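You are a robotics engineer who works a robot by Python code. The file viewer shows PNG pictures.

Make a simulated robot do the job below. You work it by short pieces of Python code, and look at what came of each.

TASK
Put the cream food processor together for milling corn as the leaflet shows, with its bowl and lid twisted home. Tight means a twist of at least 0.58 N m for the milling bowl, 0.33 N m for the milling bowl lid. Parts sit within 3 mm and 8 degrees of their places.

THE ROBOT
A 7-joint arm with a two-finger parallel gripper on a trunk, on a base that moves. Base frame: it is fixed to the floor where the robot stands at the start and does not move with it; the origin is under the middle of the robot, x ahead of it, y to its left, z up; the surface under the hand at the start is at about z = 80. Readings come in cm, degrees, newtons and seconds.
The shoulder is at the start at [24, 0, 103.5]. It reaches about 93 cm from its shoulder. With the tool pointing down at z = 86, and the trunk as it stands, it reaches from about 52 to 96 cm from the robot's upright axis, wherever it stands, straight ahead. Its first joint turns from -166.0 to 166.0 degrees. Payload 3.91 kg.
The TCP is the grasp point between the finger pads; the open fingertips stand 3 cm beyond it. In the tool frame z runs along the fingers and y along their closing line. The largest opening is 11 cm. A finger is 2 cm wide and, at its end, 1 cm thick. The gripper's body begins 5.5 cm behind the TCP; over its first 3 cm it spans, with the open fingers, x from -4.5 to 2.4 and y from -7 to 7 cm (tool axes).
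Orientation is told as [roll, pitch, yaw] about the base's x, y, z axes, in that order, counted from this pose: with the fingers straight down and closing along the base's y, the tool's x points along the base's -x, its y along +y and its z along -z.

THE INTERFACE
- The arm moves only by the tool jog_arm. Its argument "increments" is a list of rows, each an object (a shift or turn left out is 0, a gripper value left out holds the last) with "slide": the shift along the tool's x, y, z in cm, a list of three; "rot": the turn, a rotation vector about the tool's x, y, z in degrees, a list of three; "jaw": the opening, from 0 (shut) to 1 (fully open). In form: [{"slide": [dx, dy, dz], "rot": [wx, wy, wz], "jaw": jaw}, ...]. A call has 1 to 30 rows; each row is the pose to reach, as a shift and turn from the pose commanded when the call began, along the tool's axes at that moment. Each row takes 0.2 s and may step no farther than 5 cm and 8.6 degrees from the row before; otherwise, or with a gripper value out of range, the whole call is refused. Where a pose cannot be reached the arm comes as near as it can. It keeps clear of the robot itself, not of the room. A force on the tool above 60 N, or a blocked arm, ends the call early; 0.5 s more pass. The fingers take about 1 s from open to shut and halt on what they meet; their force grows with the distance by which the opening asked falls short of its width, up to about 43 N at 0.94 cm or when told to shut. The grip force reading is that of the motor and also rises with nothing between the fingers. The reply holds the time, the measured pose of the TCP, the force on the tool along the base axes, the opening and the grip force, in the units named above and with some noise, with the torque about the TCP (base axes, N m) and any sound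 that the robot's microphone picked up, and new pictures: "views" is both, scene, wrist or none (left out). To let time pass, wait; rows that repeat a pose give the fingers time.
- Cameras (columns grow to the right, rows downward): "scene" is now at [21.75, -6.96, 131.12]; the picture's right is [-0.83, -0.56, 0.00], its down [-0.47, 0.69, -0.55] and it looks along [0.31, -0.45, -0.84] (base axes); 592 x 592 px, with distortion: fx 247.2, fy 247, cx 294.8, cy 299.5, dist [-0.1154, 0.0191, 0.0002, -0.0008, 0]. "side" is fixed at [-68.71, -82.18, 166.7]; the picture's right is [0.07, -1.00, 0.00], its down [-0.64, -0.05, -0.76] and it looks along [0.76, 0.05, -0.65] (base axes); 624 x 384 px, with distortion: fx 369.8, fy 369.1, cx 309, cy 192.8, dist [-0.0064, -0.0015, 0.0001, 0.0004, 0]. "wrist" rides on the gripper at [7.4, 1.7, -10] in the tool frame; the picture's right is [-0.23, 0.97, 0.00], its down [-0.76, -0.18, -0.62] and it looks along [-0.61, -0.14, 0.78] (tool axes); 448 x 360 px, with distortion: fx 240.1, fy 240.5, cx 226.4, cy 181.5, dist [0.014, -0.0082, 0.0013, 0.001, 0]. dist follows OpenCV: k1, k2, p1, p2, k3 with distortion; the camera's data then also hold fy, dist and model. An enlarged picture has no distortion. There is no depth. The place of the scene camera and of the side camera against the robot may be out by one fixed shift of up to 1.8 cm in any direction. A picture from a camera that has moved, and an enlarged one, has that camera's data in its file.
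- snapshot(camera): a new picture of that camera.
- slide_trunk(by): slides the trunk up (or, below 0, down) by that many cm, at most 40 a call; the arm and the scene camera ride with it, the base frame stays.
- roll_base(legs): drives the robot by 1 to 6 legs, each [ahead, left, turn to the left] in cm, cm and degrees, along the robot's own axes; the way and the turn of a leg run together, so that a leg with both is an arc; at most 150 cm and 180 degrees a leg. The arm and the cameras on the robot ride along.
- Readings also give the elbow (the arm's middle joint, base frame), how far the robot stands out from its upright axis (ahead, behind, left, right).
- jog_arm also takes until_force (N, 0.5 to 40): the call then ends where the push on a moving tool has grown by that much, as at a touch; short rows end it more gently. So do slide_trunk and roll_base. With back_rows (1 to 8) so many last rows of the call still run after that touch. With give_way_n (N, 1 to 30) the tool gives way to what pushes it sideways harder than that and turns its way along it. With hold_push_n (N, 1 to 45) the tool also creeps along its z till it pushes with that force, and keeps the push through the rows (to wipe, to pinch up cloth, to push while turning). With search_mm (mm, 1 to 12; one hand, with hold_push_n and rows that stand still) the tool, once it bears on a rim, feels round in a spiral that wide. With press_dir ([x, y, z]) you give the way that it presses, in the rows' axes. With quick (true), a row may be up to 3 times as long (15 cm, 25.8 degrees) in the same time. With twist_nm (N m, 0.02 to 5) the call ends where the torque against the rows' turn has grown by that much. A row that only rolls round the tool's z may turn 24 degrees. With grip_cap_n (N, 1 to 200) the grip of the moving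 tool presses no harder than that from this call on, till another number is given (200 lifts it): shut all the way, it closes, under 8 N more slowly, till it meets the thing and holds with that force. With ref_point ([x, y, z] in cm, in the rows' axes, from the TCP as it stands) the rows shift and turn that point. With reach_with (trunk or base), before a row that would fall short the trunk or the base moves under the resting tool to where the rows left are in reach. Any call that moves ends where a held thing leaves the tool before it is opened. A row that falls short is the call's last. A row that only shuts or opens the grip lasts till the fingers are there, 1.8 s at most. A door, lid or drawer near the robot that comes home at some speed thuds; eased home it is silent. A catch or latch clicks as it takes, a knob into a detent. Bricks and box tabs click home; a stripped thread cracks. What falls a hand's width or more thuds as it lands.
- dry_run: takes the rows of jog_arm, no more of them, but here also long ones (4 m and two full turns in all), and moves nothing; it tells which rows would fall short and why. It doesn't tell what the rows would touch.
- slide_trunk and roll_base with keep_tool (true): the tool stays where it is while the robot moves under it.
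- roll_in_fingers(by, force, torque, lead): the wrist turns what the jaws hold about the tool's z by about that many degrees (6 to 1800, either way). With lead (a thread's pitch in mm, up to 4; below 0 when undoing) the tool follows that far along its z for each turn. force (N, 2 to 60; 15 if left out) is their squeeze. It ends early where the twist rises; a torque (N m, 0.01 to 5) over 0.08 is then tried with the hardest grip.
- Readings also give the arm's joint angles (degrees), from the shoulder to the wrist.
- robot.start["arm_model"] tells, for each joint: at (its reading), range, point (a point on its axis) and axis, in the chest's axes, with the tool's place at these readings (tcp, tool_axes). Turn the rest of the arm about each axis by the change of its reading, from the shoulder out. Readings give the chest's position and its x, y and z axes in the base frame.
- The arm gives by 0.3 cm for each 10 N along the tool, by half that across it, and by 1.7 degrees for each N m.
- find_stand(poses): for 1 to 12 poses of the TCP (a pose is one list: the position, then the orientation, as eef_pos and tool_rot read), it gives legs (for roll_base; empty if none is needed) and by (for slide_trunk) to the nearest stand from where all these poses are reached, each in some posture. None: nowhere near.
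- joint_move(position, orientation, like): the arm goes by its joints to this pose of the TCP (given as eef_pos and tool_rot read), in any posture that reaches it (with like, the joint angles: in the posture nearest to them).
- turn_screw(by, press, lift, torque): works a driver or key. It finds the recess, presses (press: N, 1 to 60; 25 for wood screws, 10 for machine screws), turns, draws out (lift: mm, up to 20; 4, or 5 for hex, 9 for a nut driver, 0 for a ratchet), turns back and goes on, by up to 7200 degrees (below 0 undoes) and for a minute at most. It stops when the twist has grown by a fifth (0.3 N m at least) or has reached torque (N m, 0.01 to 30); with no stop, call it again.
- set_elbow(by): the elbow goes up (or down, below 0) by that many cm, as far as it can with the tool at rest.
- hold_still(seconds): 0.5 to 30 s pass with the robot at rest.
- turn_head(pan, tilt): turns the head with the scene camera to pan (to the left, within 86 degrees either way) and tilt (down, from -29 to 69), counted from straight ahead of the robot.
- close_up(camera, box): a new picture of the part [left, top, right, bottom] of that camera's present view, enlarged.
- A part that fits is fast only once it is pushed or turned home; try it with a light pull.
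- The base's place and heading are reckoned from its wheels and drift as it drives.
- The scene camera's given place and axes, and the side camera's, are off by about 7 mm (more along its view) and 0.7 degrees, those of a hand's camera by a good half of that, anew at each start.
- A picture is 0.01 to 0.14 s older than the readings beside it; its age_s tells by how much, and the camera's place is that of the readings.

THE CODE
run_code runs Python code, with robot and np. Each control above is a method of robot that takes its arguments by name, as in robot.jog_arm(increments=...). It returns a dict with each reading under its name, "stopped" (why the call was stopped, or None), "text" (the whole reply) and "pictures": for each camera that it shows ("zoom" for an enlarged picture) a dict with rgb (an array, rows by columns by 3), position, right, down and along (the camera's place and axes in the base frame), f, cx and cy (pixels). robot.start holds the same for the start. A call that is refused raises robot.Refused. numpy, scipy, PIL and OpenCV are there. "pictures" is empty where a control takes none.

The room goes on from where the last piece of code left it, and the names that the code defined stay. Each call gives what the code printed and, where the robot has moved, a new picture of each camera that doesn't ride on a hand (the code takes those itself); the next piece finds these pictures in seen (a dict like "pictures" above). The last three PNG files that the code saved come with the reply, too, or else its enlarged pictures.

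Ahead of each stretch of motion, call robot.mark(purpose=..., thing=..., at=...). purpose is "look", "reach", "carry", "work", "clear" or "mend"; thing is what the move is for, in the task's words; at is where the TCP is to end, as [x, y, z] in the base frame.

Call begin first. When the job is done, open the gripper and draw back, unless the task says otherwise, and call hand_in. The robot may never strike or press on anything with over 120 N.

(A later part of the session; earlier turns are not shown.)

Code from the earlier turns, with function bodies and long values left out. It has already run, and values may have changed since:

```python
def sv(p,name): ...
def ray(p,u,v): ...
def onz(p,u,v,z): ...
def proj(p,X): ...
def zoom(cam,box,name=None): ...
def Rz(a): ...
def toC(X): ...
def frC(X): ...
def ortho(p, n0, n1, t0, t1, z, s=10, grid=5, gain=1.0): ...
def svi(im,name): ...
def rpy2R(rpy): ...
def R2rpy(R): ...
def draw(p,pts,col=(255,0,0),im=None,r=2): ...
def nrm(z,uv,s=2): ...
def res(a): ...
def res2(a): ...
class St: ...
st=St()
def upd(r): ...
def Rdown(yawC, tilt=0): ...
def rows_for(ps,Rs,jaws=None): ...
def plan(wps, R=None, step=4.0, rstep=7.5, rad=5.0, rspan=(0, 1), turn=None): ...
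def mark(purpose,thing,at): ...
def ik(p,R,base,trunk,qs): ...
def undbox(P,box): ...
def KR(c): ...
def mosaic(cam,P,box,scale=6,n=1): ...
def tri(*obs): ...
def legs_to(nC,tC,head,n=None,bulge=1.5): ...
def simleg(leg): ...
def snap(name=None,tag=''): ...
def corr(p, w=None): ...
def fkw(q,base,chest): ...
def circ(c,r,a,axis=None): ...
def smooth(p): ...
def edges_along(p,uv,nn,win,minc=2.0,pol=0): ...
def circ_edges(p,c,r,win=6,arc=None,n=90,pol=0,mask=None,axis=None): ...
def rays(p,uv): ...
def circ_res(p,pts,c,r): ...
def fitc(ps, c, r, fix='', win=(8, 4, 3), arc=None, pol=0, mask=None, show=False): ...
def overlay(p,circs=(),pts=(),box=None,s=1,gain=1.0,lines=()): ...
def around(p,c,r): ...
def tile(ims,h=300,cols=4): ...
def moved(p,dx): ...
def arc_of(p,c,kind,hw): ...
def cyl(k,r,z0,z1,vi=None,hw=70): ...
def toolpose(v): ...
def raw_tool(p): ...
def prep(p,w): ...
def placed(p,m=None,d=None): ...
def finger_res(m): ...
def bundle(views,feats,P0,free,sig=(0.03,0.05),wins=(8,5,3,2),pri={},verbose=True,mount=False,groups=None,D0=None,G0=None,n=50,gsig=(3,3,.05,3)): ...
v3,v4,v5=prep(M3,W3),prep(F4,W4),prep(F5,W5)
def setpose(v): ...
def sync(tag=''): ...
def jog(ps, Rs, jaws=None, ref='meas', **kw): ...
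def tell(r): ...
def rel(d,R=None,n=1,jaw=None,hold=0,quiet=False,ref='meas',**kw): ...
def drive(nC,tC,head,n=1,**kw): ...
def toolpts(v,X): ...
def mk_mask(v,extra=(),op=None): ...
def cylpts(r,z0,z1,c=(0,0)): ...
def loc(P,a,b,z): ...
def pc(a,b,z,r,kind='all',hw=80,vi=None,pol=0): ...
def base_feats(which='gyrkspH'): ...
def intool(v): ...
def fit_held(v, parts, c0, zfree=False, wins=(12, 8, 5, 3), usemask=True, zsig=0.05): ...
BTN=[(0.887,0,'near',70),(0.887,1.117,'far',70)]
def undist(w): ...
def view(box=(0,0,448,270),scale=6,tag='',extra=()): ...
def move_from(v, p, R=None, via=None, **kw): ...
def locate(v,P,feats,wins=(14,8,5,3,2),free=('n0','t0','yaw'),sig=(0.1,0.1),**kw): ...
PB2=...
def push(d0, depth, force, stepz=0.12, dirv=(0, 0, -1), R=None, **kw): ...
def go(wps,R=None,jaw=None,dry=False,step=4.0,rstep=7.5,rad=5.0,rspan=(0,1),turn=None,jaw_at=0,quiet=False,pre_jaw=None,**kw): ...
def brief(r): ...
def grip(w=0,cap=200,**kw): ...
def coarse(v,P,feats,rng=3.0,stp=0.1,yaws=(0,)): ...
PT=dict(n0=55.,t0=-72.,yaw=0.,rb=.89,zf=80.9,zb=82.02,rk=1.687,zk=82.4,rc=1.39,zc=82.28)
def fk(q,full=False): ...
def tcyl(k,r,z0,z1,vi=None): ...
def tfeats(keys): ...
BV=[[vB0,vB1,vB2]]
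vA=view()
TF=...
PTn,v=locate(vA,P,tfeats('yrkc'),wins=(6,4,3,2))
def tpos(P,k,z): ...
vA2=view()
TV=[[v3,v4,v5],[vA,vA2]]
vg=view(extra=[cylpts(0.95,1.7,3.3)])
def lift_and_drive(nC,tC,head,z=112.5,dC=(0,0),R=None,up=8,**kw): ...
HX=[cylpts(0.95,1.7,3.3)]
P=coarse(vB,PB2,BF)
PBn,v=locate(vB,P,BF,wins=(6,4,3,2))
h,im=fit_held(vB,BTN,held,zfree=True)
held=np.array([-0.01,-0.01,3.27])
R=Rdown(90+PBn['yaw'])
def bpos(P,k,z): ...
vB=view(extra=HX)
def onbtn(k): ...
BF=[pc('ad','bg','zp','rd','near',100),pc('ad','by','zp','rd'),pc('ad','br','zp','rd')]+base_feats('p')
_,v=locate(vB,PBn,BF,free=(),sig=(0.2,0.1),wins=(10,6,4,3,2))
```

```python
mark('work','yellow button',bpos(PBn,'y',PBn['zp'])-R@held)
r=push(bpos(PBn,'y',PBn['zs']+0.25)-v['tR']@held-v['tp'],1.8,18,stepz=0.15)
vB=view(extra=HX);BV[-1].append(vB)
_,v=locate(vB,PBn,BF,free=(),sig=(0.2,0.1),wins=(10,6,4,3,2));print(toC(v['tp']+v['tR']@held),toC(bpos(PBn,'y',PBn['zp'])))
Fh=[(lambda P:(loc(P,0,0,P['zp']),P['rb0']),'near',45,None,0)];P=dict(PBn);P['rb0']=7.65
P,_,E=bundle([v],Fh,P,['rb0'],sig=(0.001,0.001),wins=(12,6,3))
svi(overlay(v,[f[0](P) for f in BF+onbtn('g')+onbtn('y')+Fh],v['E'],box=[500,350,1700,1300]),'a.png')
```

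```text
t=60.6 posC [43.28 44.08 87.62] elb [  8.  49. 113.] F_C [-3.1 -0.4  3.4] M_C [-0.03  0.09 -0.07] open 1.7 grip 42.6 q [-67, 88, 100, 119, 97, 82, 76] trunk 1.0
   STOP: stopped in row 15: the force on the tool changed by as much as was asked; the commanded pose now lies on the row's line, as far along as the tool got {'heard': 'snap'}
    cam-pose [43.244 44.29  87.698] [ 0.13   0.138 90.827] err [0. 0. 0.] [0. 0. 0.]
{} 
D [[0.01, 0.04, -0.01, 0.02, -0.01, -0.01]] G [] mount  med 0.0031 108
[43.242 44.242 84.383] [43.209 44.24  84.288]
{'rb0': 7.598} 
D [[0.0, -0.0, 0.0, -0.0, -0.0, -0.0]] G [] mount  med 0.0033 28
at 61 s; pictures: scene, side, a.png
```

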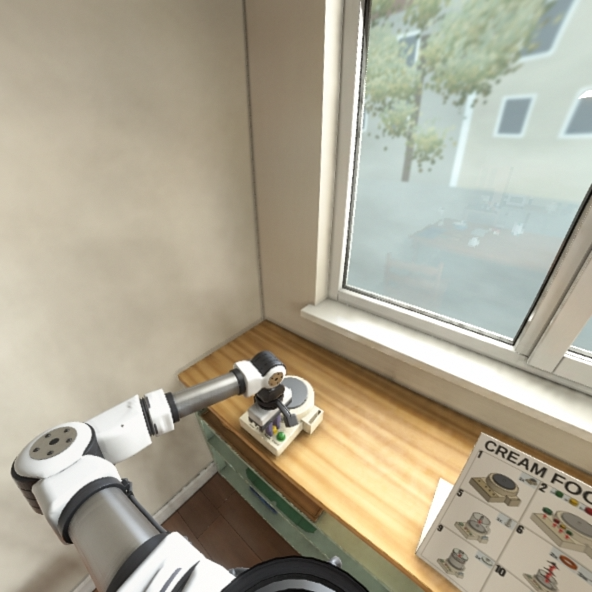

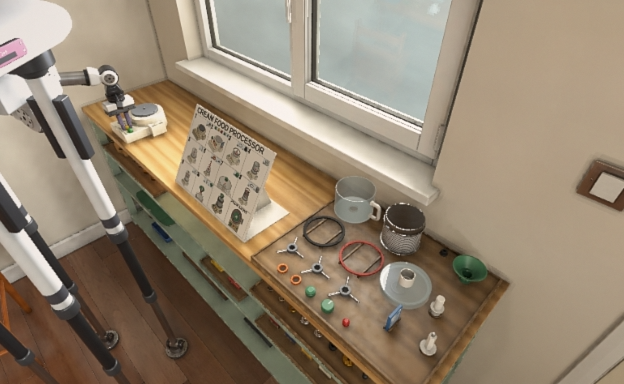

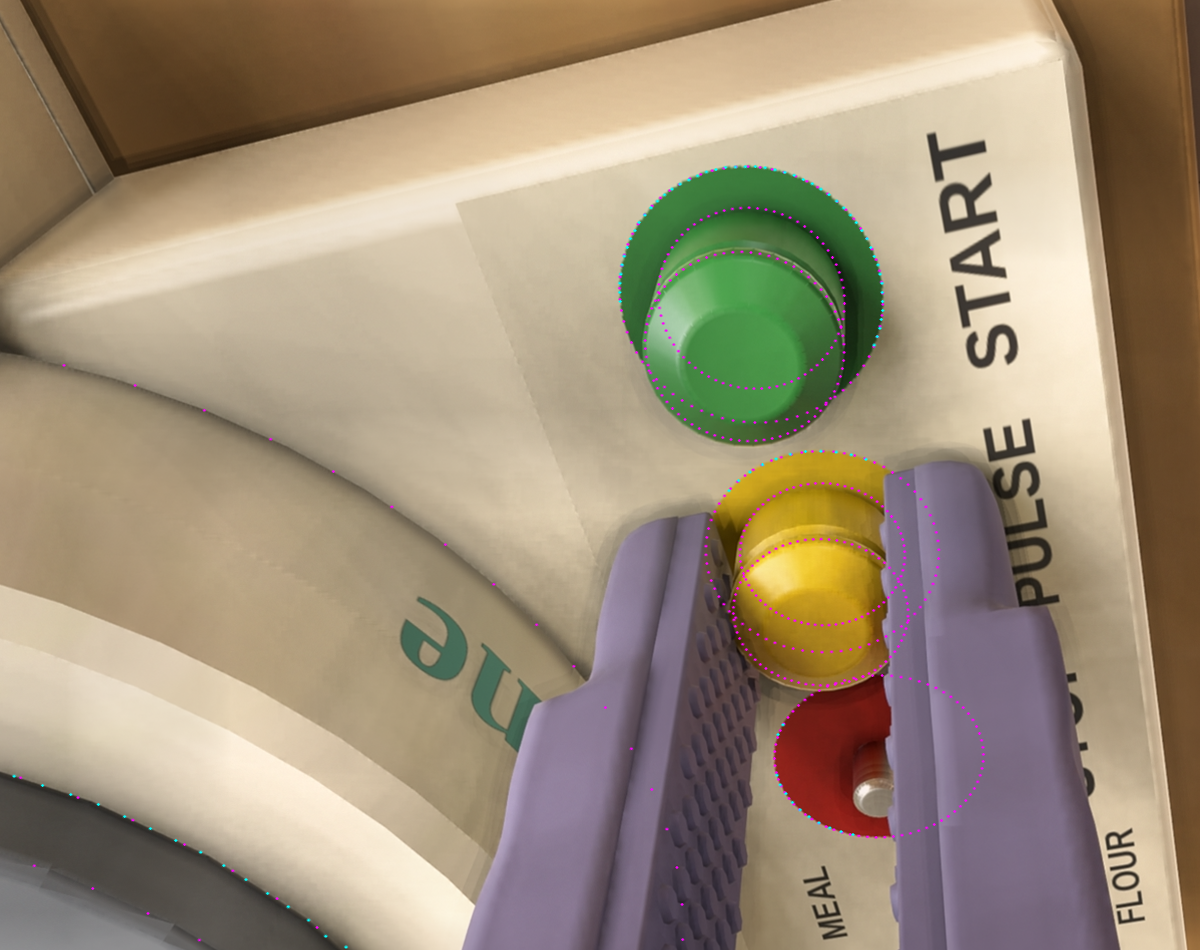

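```python
mark('clear','yellow button',frC([46,43,112.5]))
mark_=None
p=st.cp.copy()
r=go([p+[0,0,8],frC([46.5,43.5,112.5])],Rdown(90),pre_jaw=2.4,jaw=3.2,jaw_at=0.4)
vB=view();BV[-1].append(vB)
mark('reach','red button',tpos(PTn,'r',84.2))
r=drive(-3,-30,-86)
vA=view();P=coarse(vA,PTn,tfeats('rkc'));PTn,v=locate(vA,P,tfeats('rkc'),wins=(6,4,3,2));TV.append([vA])
R=Rdown(5)
if abs(PTn['yaw'])<2:
    r=move_from(v,tpos(PTn,'r',88.5),R,via=[tpos(PTn,'r',97)])
    vA2=view();TV[-1].append(vA2);_,v=locate(vA2,PTn,tfeats('rkc'),free=(),sig=(0.2,0.1));print(toC(v['tp']),toC(tpos(PTn,'r',88.5)),R2rpy(v['tR']))
svi(overlay(v,[f[0](PTn) for f in tfeats('rkc')],s=0.5),'b.png')
```

```text
t=63.6 posC [ 46.34  43.5  112.18] elb [ 11.  48. 126.] F_C [-0.3  0.1 -0.4] M_C [-0.01 -0.01  0.02] open 3.2 grip 0.0 q [-63, 105, 74, 111, 70, 98, 78] trunk 1.1
    cam-pose [ 46.426  43.625 112.342] [-0.161 -0.134 89.709] err [-0.074  0.125 -0.158] [-0.01 -0.21 -0.29]
t=67.5 posC [ 48.5  -73.62 112.2 ] elb [ 48. -38. 126.] F_C [-0.4  0.4 -0.3] M_C [ 0.01 -0.02  0.  ] open 3.2 grip 0.1 q [-63, 105, 74, 111, 70, 98, 78] trunk 1.0
     {'cut short': 'leg 1'}
    cam-pose [ 48.572 -73.557 112.245] [-0.008 -0.267  7.5  ] err [ 0.114  0.091 -0.157] [-0.21 -0.02 -0.29]
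baseC [ -3.216 -30.573] -84.2
coarse [ 4.28 -0.3  -0.1   0.  ]
{'n0': 54.048, 't0': -71.945, 'yaw': -0.263} 
D [[0.0, -0.0, 0.06, 0.06, 0.05, -0.0]] G [] mount  med 0.0074 297
t=70.0 posC [ 44.42 -78.86  88.65] elb [ 51. -44. 115.] F_C [-0.7  0.   0.6] M_C [ 0.02 -0.05  0.04] open 3.2 grip 0.1 q [-53, 90, 100, 116, 94, 80, 69] trunk 1.0
    cam-pose [ 44.52  -78.693  88.583] [-0.188 -0.29   5.096] err [ 0.263  0.056 -0.031] [-0.47 -0.09 -0.2 ]
{} 
D [[0.1, -0.02, 0.1, -0.04, 0.03, 0.01]] G [] mount  med 0.005 299
[ 44.566 -78.704  88.713] [ 44.342 -78.683  88.5  ] [ -0.232  -0.29  -36.768]
at 70 s; pictures: scene, side, b.png
```

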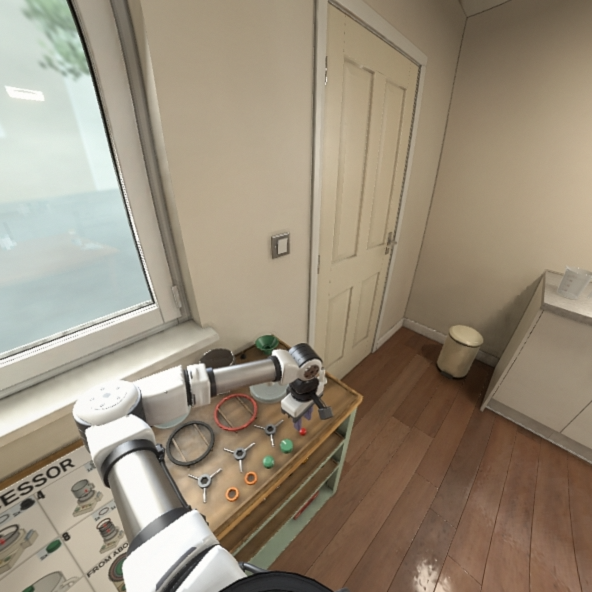

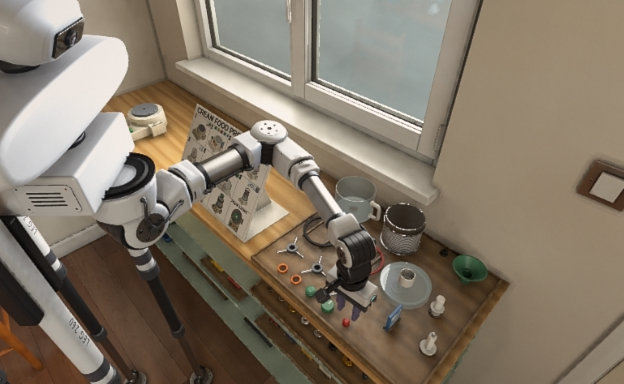

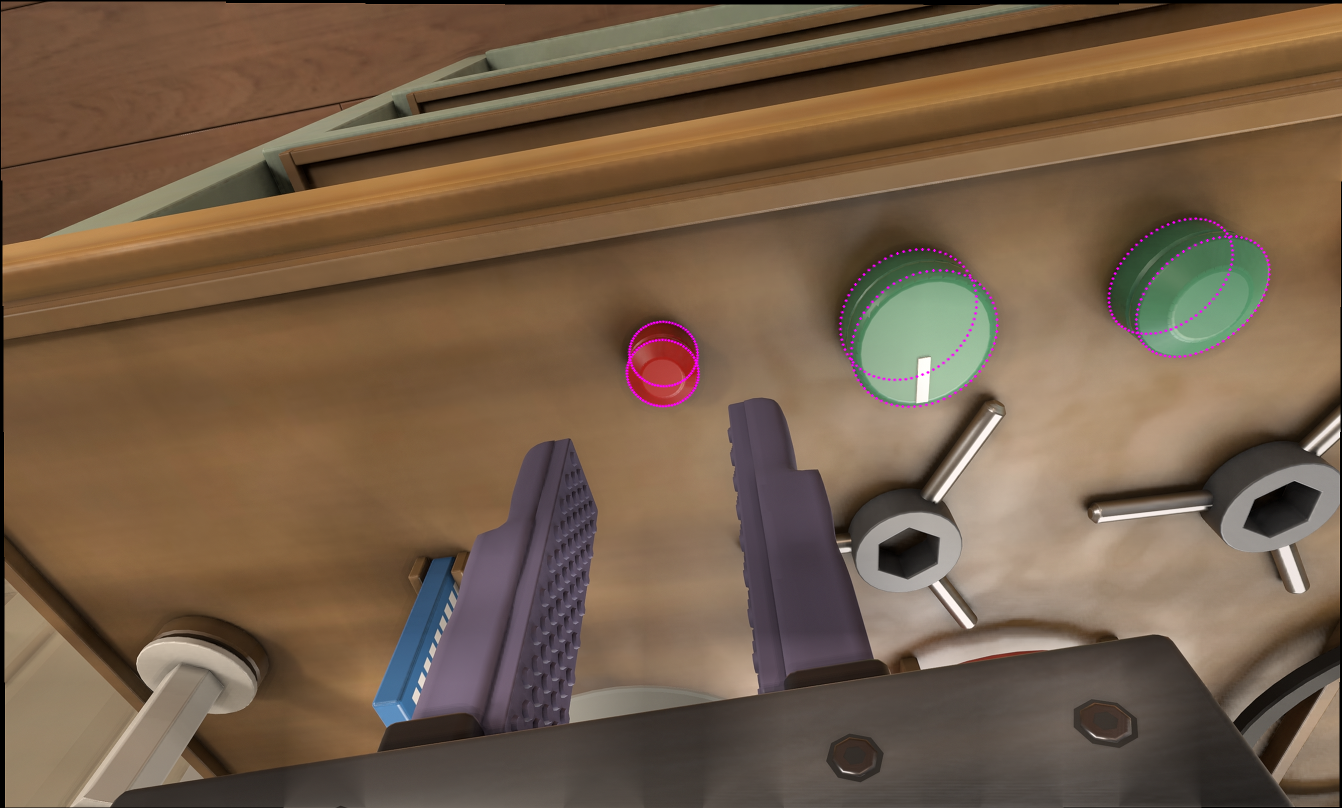

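```python
r=move_from(v,tpos(PTn,'r',PTn['zf']+3.25),R,step=1.6)
r=grip(0,cap=200)
vg=view(extra=HX);TV[-1].append(vg);_,v=locate(vg,PTn,tfeats('kc'),free=(),sig=(0.2,0.1));print('foot in tool',(tpos(PTn,'r',PTn['zf'])-v['tp'])@v['tR'])
h,im=fit_held(vg,BTN,[0,0,3.25],zfree=True);svi(im,'a.png')
def drift(): return np.array([PTn['n0']-55,PTn['t0']+72])
def stand(nC,tC,head):
    d=drift();tgt=(nC+d[0],tC+d[1],head+PTn['yaw'])
    pk=simleg(legs_to(*tgt,n=1)[0]).max()-d[0];print('peak n',pk.round(1))
    return drive(*tgt,n=1 if pk<4.6 else 2)
def lift(z=112.5,dC=(0,0),R=None,up=8,**kw):
    p=st.cp.copy();top=p+frC([dC[0],dC[1],0]);top[2]=z
    return go([p+[0,0,min(up,z-p[2]-1)],top],R,rspan=(0.25,1),**kw)
if 1.5<r['opening']<1.9:
    mark('carry','red button',bpos(PBn,'r',87.6))
    r=lift();r=stand(-3,-1.5,0)
    vB=view(extra=HX);BV.append([vB])
    BF=base_feats('rksp')+[pc('ad','bg','zp','rd','near',100),pc('ad','by','zp','rd','near',70)]
    P=coarse(vB,PBn,BF);PBn,v=locate(vB,P,BF,wins=(6,4,3,2))
    svi(overlay(v,[f[0](PBn) for f in BF],s=0.5),'b.png')
```

```text
t=71.2 posC [ 44.17 -78.88  83.98] elb [ 51. -44. 113.] F_C [ 0.8 -0.5 -0.1] M_C [0. 0. 0.] open 3.2 grip 0.1 q [-51, 87, 105, 114, 99, 77, 69] trunk 1.0
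    cam-pose [ 44.244 -78.816  84.085] [0.188 0.15  5.147] err [ 0.211 -0.088  0.033] [-0.27 -0.05 -0.04]
t=72.2 posC [ 44.22 -78.87  84.1 ] elb [ 51. -44. 113.] F_C [-0.5  0.1 -0.2] M_C [-0.01 -0.03  0.03] open 1.69 grip 42.8 q [-51, 87, 105, 114, 99, 77, 69] trunk 1.0
     {'mean force': [-0.26, -0.08, -0.23]}
    cam-pose [ 44.175 -78.847  84.248] [0.145 0.218 5.168] err [ 0.142 -0.119  0.195] [-0.26  0.03 -0.02]
{} 
D [[0.07, 0.03, 0.08, -0.1, 0.04, 0.02]] G [] mount  med 0.0064 165
foot in tool [-0.134  0.093  3.37 ]
held [-0.149 -0.016  3.364] med 0.0024 [40, 24]
t=75.0 posC [ 44.15 -78.56 112.23] elb [ 48. -43. 127.] F_C [ 0.4 -0.4 -0.6] M_C [ 0.01  0.02 -0.03] open 1.69 grip 43.1 q [-54, 108, 75, 110, 68, 97, 72] trunk 1.0
    cam-pose [ 44.167 -78.523 112.25 ] [0.103 0.29  5.112] err [ 0.134  0.205 -0.25 ] [-0.25  0.11 -0.08]
peak n 3.0
t=79.2 posC [ 50.21  39.45 112.19] elb [ 16.  48. 127.] F_C [ 0.5  0.7 -0.2] M_C [-0.   -0.03  0.  ] open 1.69 grip 42.9 q [-54, 108, 75, 110, 68, 97, 72] trunk 1.7
     {'cut short': 'leg 1'}
    cam-pose [ 50.239  39.733 112.28 ] [ 0.157  0.121 87.632] err [-0.186  0.16  -0.25 ] [-0.14 -0.24 -0.08]
baseC [-3.87  -1.091] -1.6
coarse [ 4.07 -0.2  -0.1   0.  ]
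{'n0': 53.382, 't0': 47.083, 'yaw': 0.434} 
D [[0.0, 0.0, -0.02, -0.08, 0.03, 0.0]] G [] mount  med 0.005 349
at 79 s; pictures: scene, side, a.png, b.png
```

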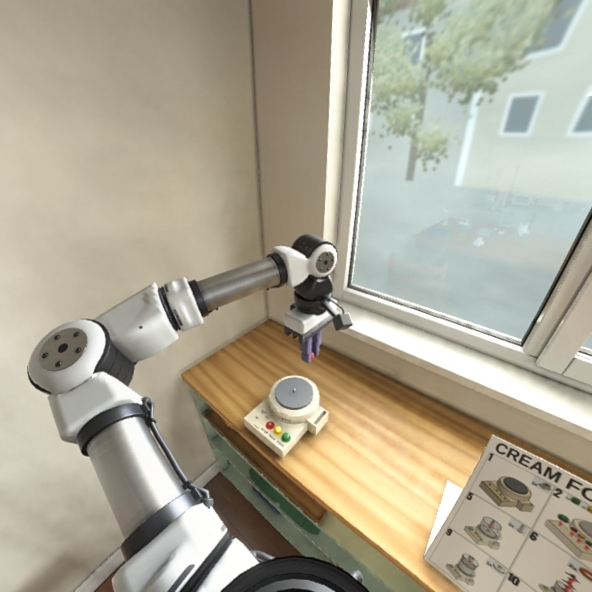

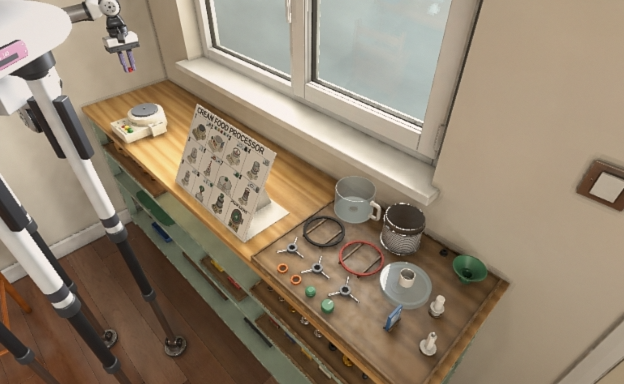

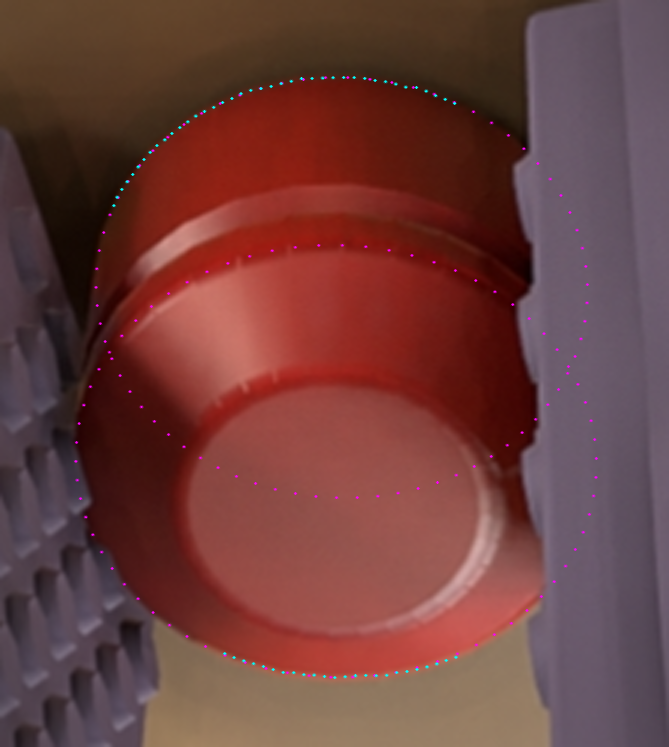

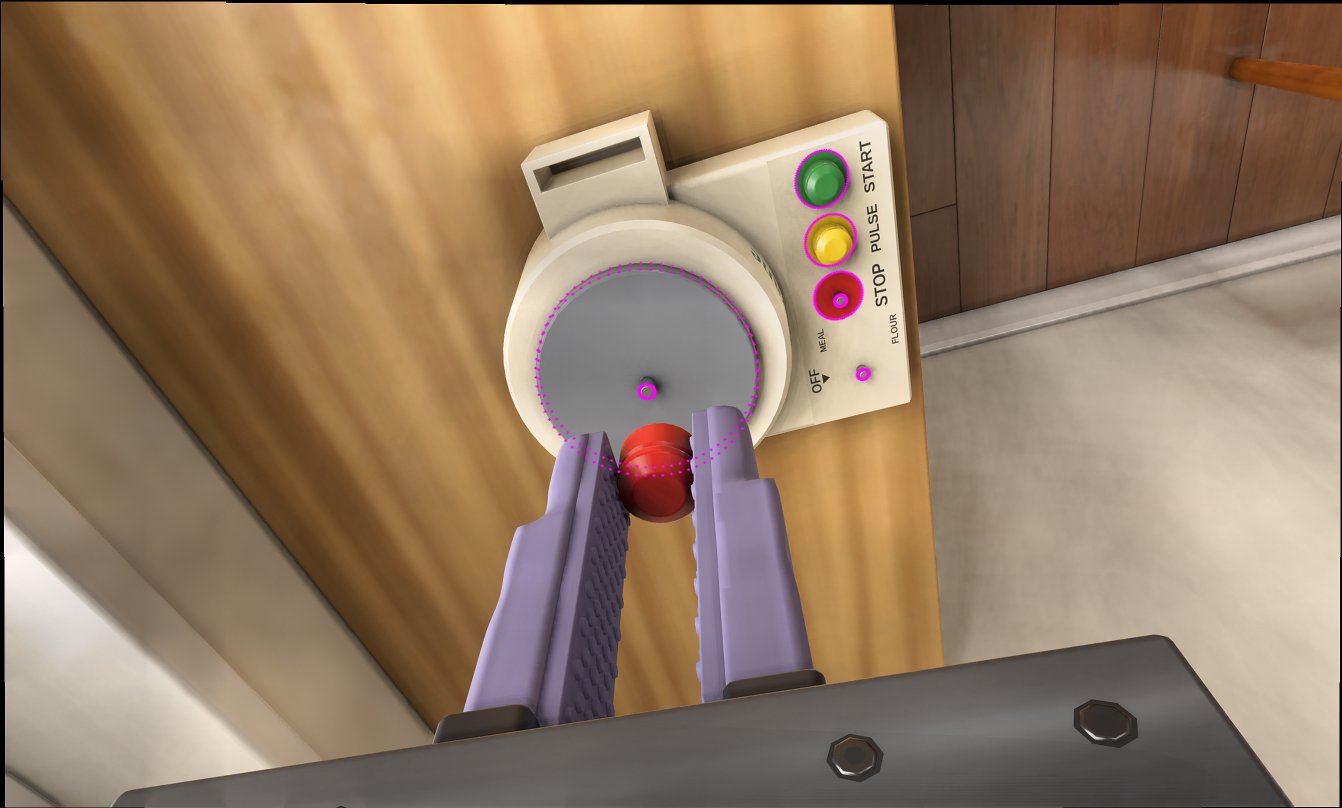

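```python
held=np.array([-0.145,-0.01,3.365]);R=Rdown(90+PBn['yaw']);out=frC([-0.15,0,0])
r=move_from(v,bpos(PBn,'r',86.5)-R@held+out,R,via=[bpos(PBn,'r',96)-R@held+out*3],step=3.5,rad=4)
vB=view(extra=HX);BV[-1].append(vB)
BF=[pc('ad','bg','zp','rd','near',100),pc('ad','by','zp','rd','near',80),pc('ad','br','zp','rd','near',100),pc('ak','bk','zs','rs','far',100)]+base_feats('p')
_,v=locate(vB,PBn,BF,free=(),sig=(0.2,0.1),wins=(10,6,4,3,2));print(toC(v['tp']+v['tR']@held),toC(bpos(PBn,'r',86.4)))
svi(overlay(v,[f[0](PBn) for f in BF+onbtn('g')+onbtn('y')],v['E'],box=[500,200,1700,1300]),'a.png')
```

```text
t=81.4 posC [42.79 46.93 89.73] elb [  7.  50. 115.] F_C [ 0.1 -1.  -0.6] M_C [-0.02 -0.04  0.01] open 1.69 grip 42.5 q [-67, 91, 98, 118, 93, 83, 79] trunk 1.7
    cam-pose [42.925 46.831 89.752] [ 0.027  0.055 90.502] err [-0.102  0.017 -0.42 ] [-0.23 -0.16 -0.01]
{} 
D [[-0.03, 0.1, 0.02, -0.02, 0.0, 0.03]] G [] mount  med 0.004 190
[42.791 47.065 86.399] [42.989 47.004 86.4  ]
at 81 s; pictures: scene, side, a.png
```

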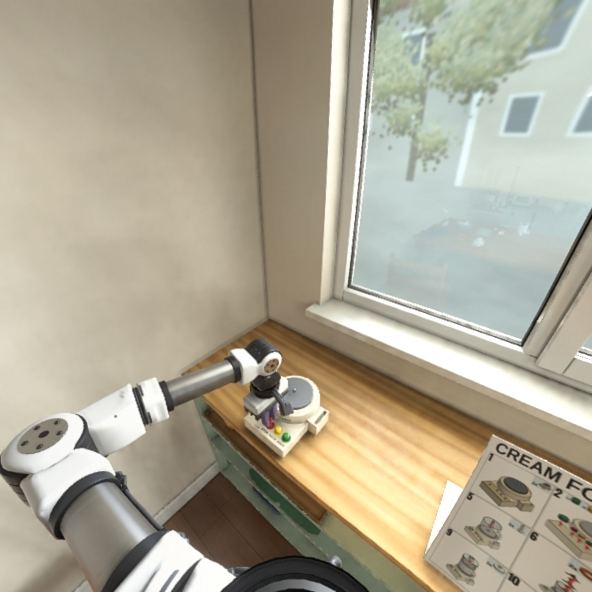

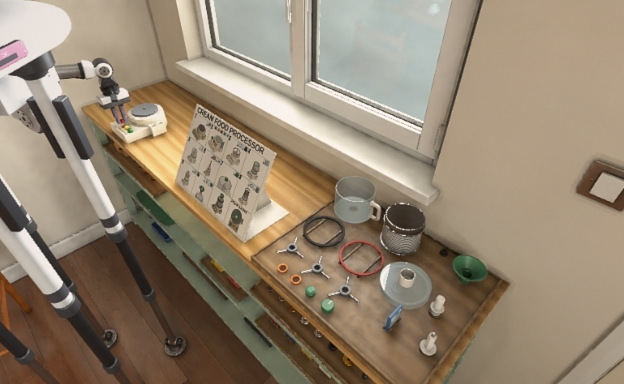

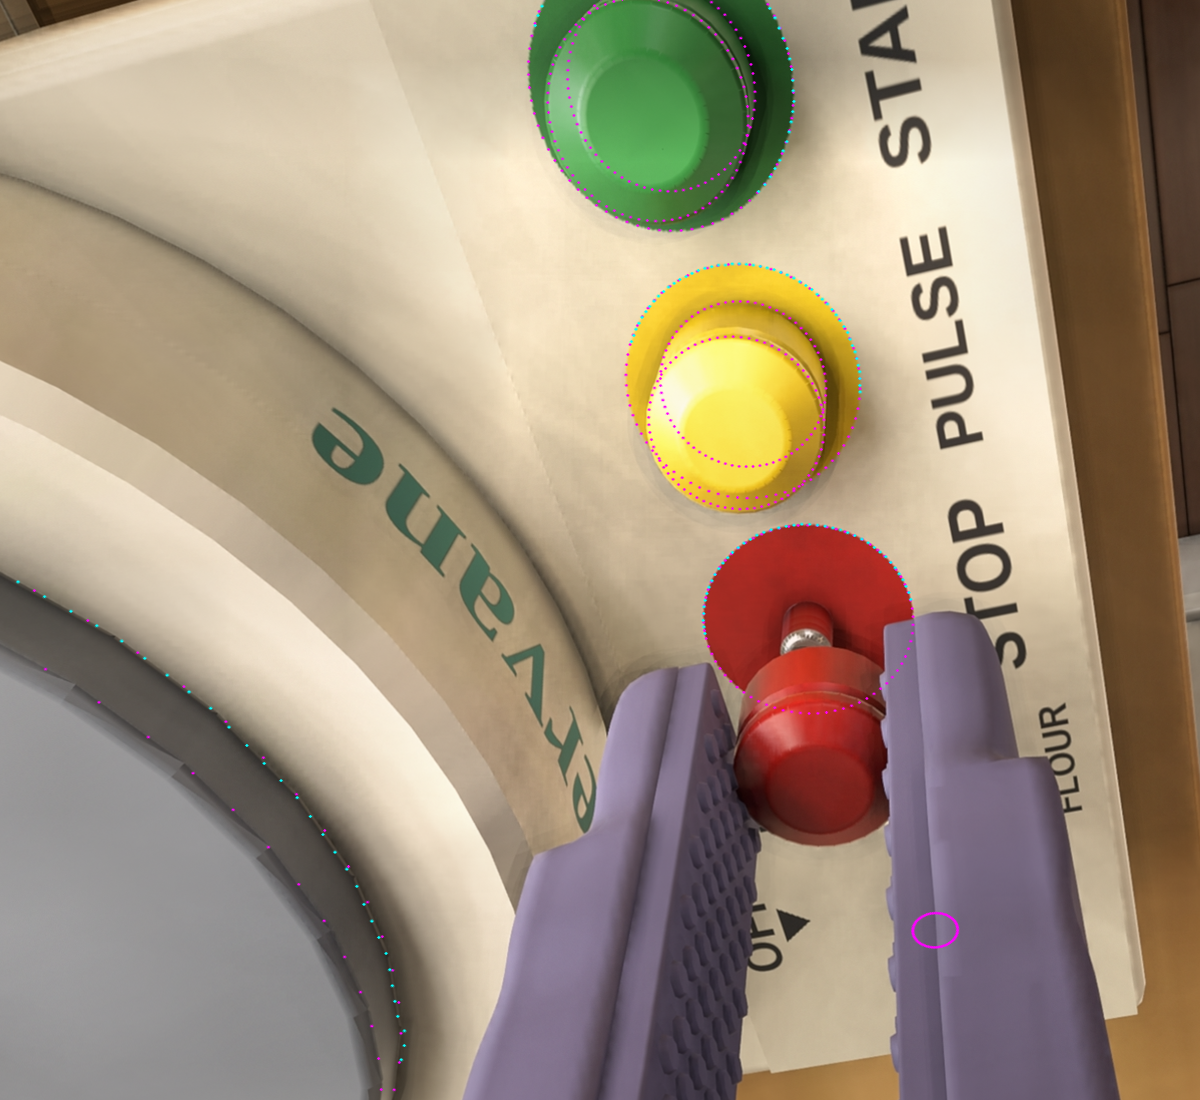

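```python
mark('work','red button',bpos(PBn,'r',PBn['zp'])-R@held)
r=push(bpos(PBn,'r',PBn['zs']+0.25)-v['tR']@held-v['tp'],1.8,18,stepz=0.15)
vB=view(extra=HX);BV[-1].append(vB)
_,v=locate(vB,PBn,BF,free=(),sig=(0.2,0.1),wins=(10,6,4,3,2));print(toC(v['tp']+v['tR']@held),toC(bpos(PBn,'r',PBn['zp'])))
svi(overlay(v,[f[0](PBn) for f in BF+onbtn('g')+onbtn('y')+onbtn('r')],v['E'],box=[700,500,1700,1300]),'a.png')
# the knob's marker on the tray
vv=TV[-1][1];_,vv=locate(vv,PTn,tfeats('rkc'),free=(),sig=(0.2,0.1));c=toC(tpos(PTn,'k',82.5))
svi(ortho(vv,c[0]-2.5,c[0]+2.5,c[1]-2.5,c[1]+2.5,82.55,s=120,grid=1),'b.png');print(c,PTn['yaw'])
```

```text
t=85.2 posC [43.02 46.84 87.61] elb [  8.  50. 114.] F_C [-2.6 -1.1  4. ] M_C [0.01 0.05 0.02] open 1.69 grip 43.3 q [-66, 89, 100, 117, 95, 81, 79] trunk 1.7
   STOP: stopped in row 15: the force on the tool changed by as much as was asked; the commanded pose now lies on the row's line, as far along as the tool got {'heard': 'snap'}
    cam-pose [43.152 46.803 87.723] [ 0.173  0.167 90.466] err [0. 0. 0.] [0. 0. 0.]
{} 
D [[-0.02, 0.08, 0.02, -0.03, 0.01, 0.09]] G [] mount  med 0.0048 156
[43.028 46.994 84.33 ] [42.989 47.004 84.288]
{} 
D [[0.1, -0.02, 0.1, -0.04, 0.03, 0.01]] G [] mount  med 0.005 299
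[ 44.194 -72.415  82.5  ] -0.2634793111410011
at 85 s; pictures: scene, side, a.png, b.png
```

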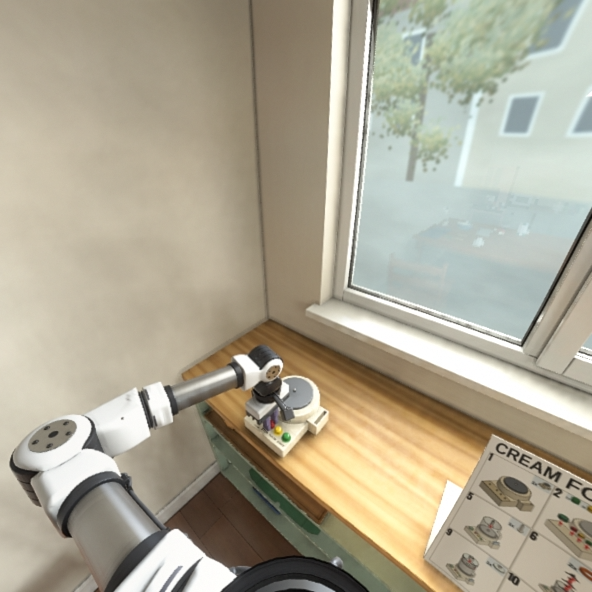

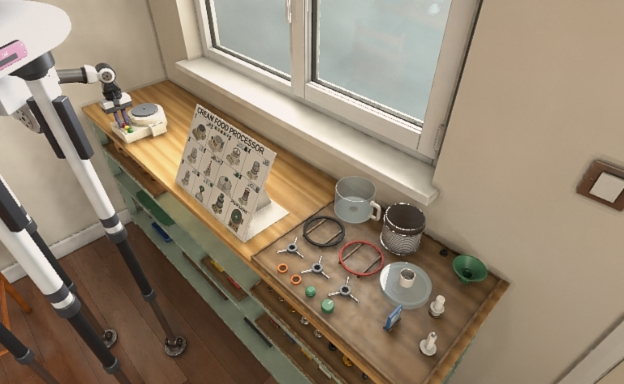

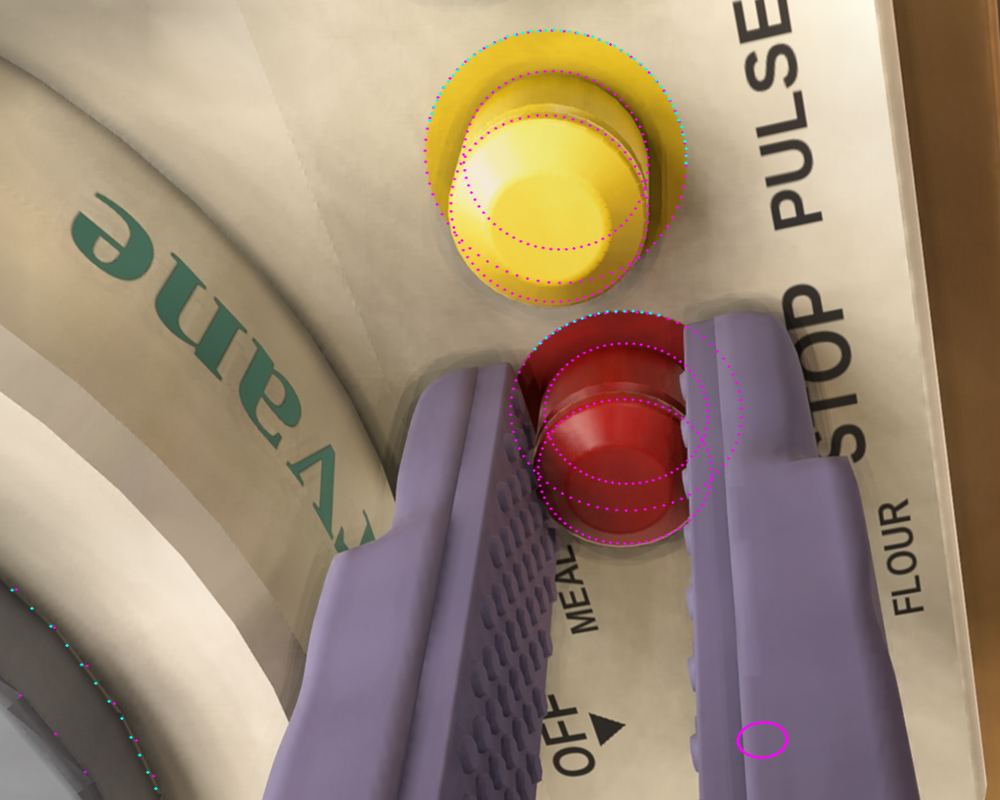

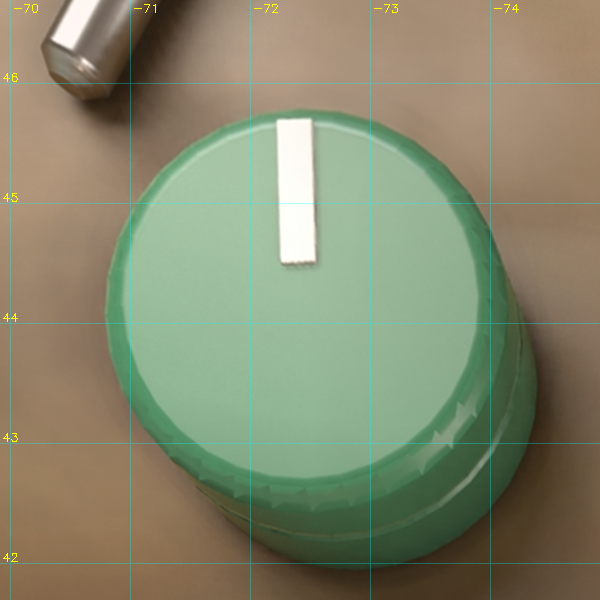

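```python
mark('clear','red button',frC([46,45,112.5]))
p=st.cp.copy()
r=go([p+[0,0,8],frC([46,44.5,112.5])],Rdown(105),pre_jaw=2.3,jaw=4.6,jaw_at=0.45,rspan=(0.3,1))
vB=view();BV[-1].append(vB)
mark('reach','speed knob',tpos(PTn,'k',84.2))
r=stand(-3,-26,-85)
vA=view();P=coarse(vA,PTn,tfeats('kc'));PTn,v=locate(vA,P,tfeats('kc'),wins=(6,4,3,2),free=('n0','t0'));TV.append([vA])
def ortho_loc(v,P,a0,a1,b0,b1,z,s=20,grid=5,gain=1.0):
    q=dict(v);o=loc(P,0,0,0);Rr=Rz(-P['yaw']);q['position']=Rr@(v['position']-o)
    for k in('right','down','along'): q[k]=Rr@v[k]
    return ortho(q,a0,a1,b0,b1,z,s,grid,gain)
svi(ortho_loc(v,PTn,-15,32,-30,30,82,s=22),'b.png')
```

```text
t=88.7 posC [ 45.95  44.01 112.37] elb [ 10.  48. 127.] F_C [-0.8 -0.5 -0.1] M_C [ 0.02 -0.02  0.01] open 4.55 grip 0.0 q [-63, 108, 75, 111, 68, 96, 63] trunk 1.7
    cam-pose [ 46.062  44.257 112.258] [ -0.325  -0.213 104.674] err [ 0.062 -0.243 -0.242] [ 0.04 -0.39 -0.33]
peak n 1.8
t=92.8 posC [ 46.89 -69.9  112.29] elb [ 47. -34. 127.] F_C [-0.5 -0.8 -1.3] M_C [-0.01  0.    0.02] open 4.55 grip 0.1 q [-63, 108, 75, 111, 68, 96, 63] trunk 1.7
     {'cut short': 'leg 1'}
    cam-pose [ 47.045 -69.881 112.297] [-0.261 -0.228 21.921] err [-0.233 -0.092 -0.243] [-0.38 -0.09 -0.33]
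baseC [ -3.779 -25.719] -84.5
coarse [ 4.25 -0.1   0.    0.  ]
{'n0': 53.965, 't0': -71.948} 
D [[0.0, -0.0, 0.1, 0.04, 0.02, -0.12]] G [] mount  med 0.005 200
at 93 s; pictures: scene, side, b.png
```

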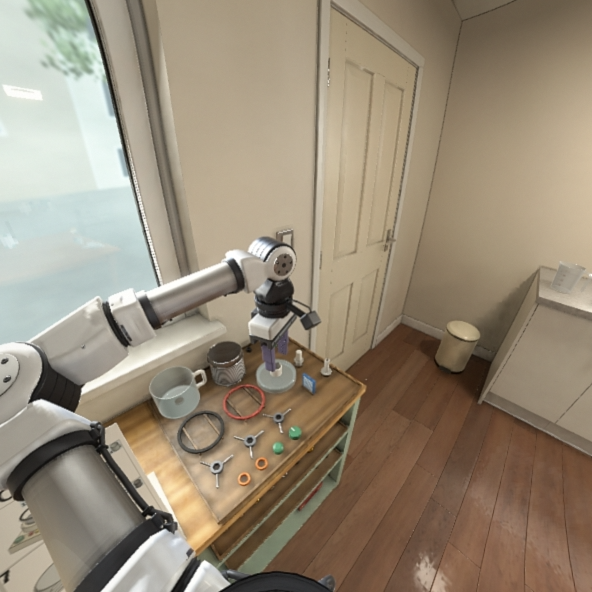

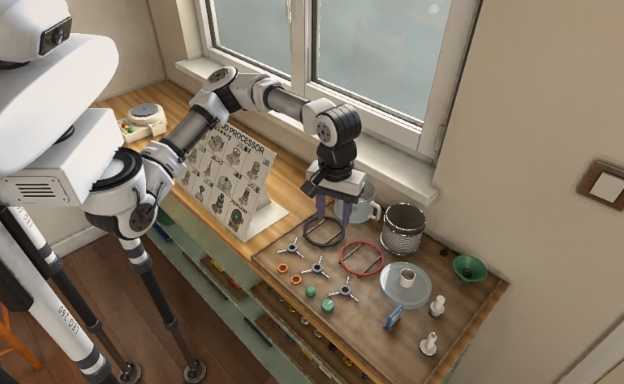

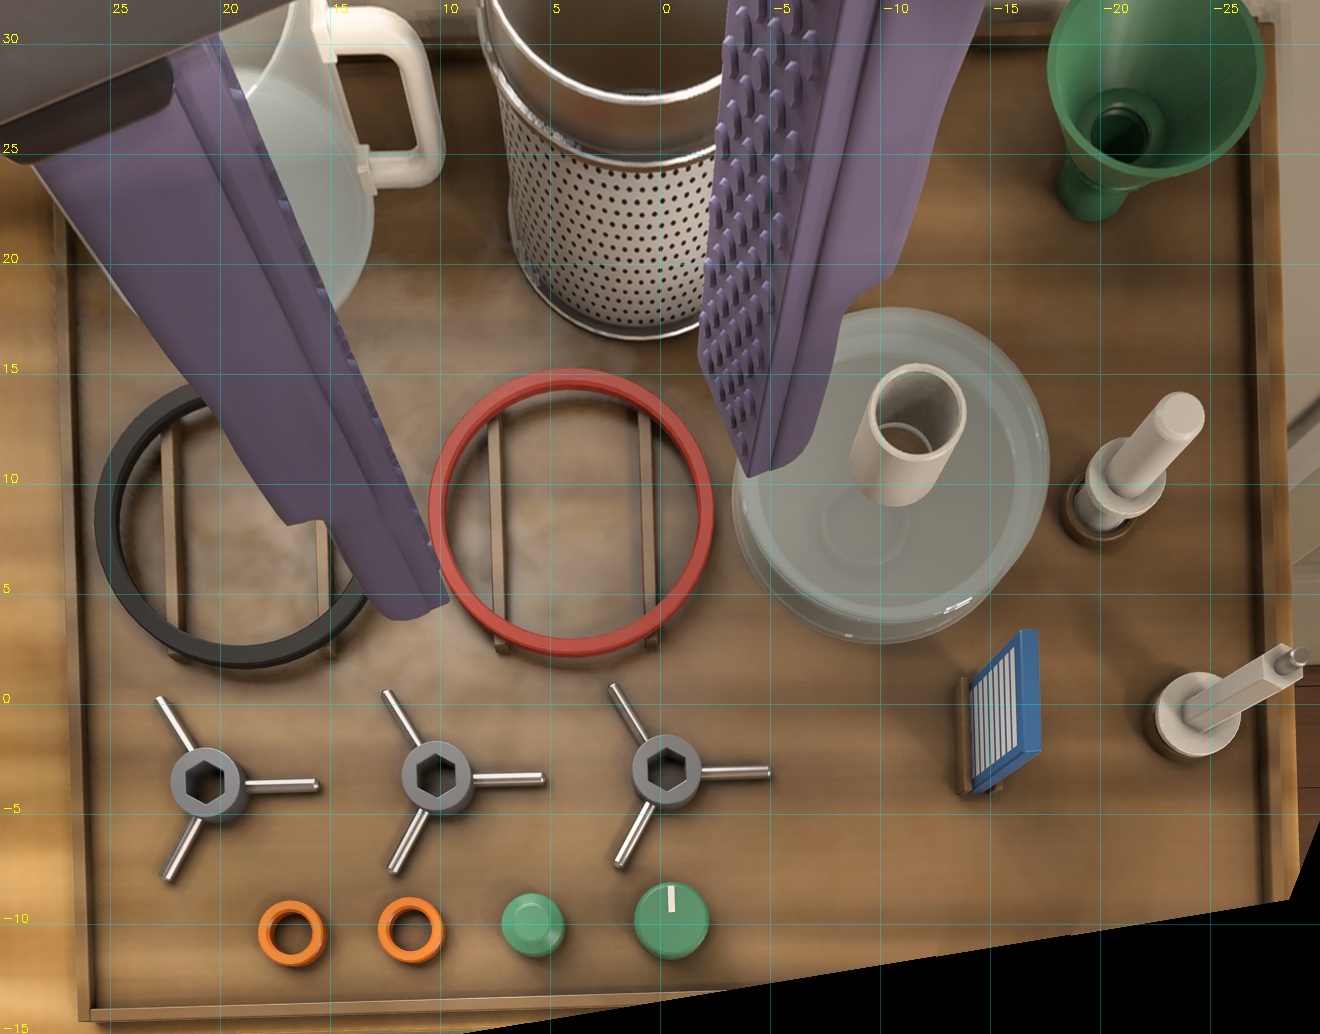

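```python
def canon(v,P,Pc):
    q=dict(v);Rr=Rz(Pc['yaw']-P['yaw']);q['tp']=loc(Pc,0,0,0)+Rr@(v['tp']-loc(P,0,0,0));q['tR']=Rr@v['tR'];return placed(q)
for vv,op in ((v3,3.86),(v4,3.86),(v5,3.23)):
    vv['open']=op;q=mk_mask(placed(vv));vv['mask']=q['mask'];vv['_m']=q['_m']
TC=[];TG=[];TK=[]
avail=[['gyrkc','gyrkc','yr'],['yrkc','yrk','rk'],['rkc','rkc','kc'],['kc']]
for gi,(grp,av) in enumerate(zip(TV,avail)):
    if gi==0: P=dict(PT)
    else:
        P=coarse(grp[0],PT,tfeats(av[0]));P,_=locate(grp[0],P,tfeats(av[0]),wins=(6,4,3),verbose=False)
    for vv,a in zip(grp,av):
        TC.append(canon(vv,P,PT));TG.append(gi-1);TK.append(a)
PT.update(s1a=-10.35,s1b=16.6,s2a=-10.2,s2b=11.3,Rs=1.48,zs=81.6,h1a=-3.55,h1b=20.45,h2a=-3.3,h2b=10.05,h3a=-3.05,h3b=-0.3,Rh=1.53,zh=82.2,rra=8.6,rrb=4.05,Rrr=6.45,zrr1=82.1,zrr0=81.75,bra=8.25,brb=19.0,Rbr=6.6,zbr1=82.15,zbr0=81.75)
TF.update(s1=tcyl('s1','Rs','zf','zs'),s2=tcyl('s2','Rs','zf','zs'),rr=tcyl('rr','Rrr','zrr0','zrr1'),br=tcyl('br','Rbr','zbr0','zbr1'))
for k in('h1','h2','h3'): TF[k]=[pc(k+'a',k+'b','zh','Rh','far',100)]
allk=['s1','s2','h1','h2','h3','rr','br']
svi(tile([overlay(TC[i],[f[0](PT) for f in tfeats(allk)],s=0.5 if i else 1) for i in (3,9)],800,1),'a.png')
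```

```text
coarse [ 4.31 -0.5   0.2   0.  ]
coarse [ 4.33 -0.9   0.1   0.  ]
coarse [ 4.32 -1.    0.1   0.  ]
at 93 s; pictures: a.png
```

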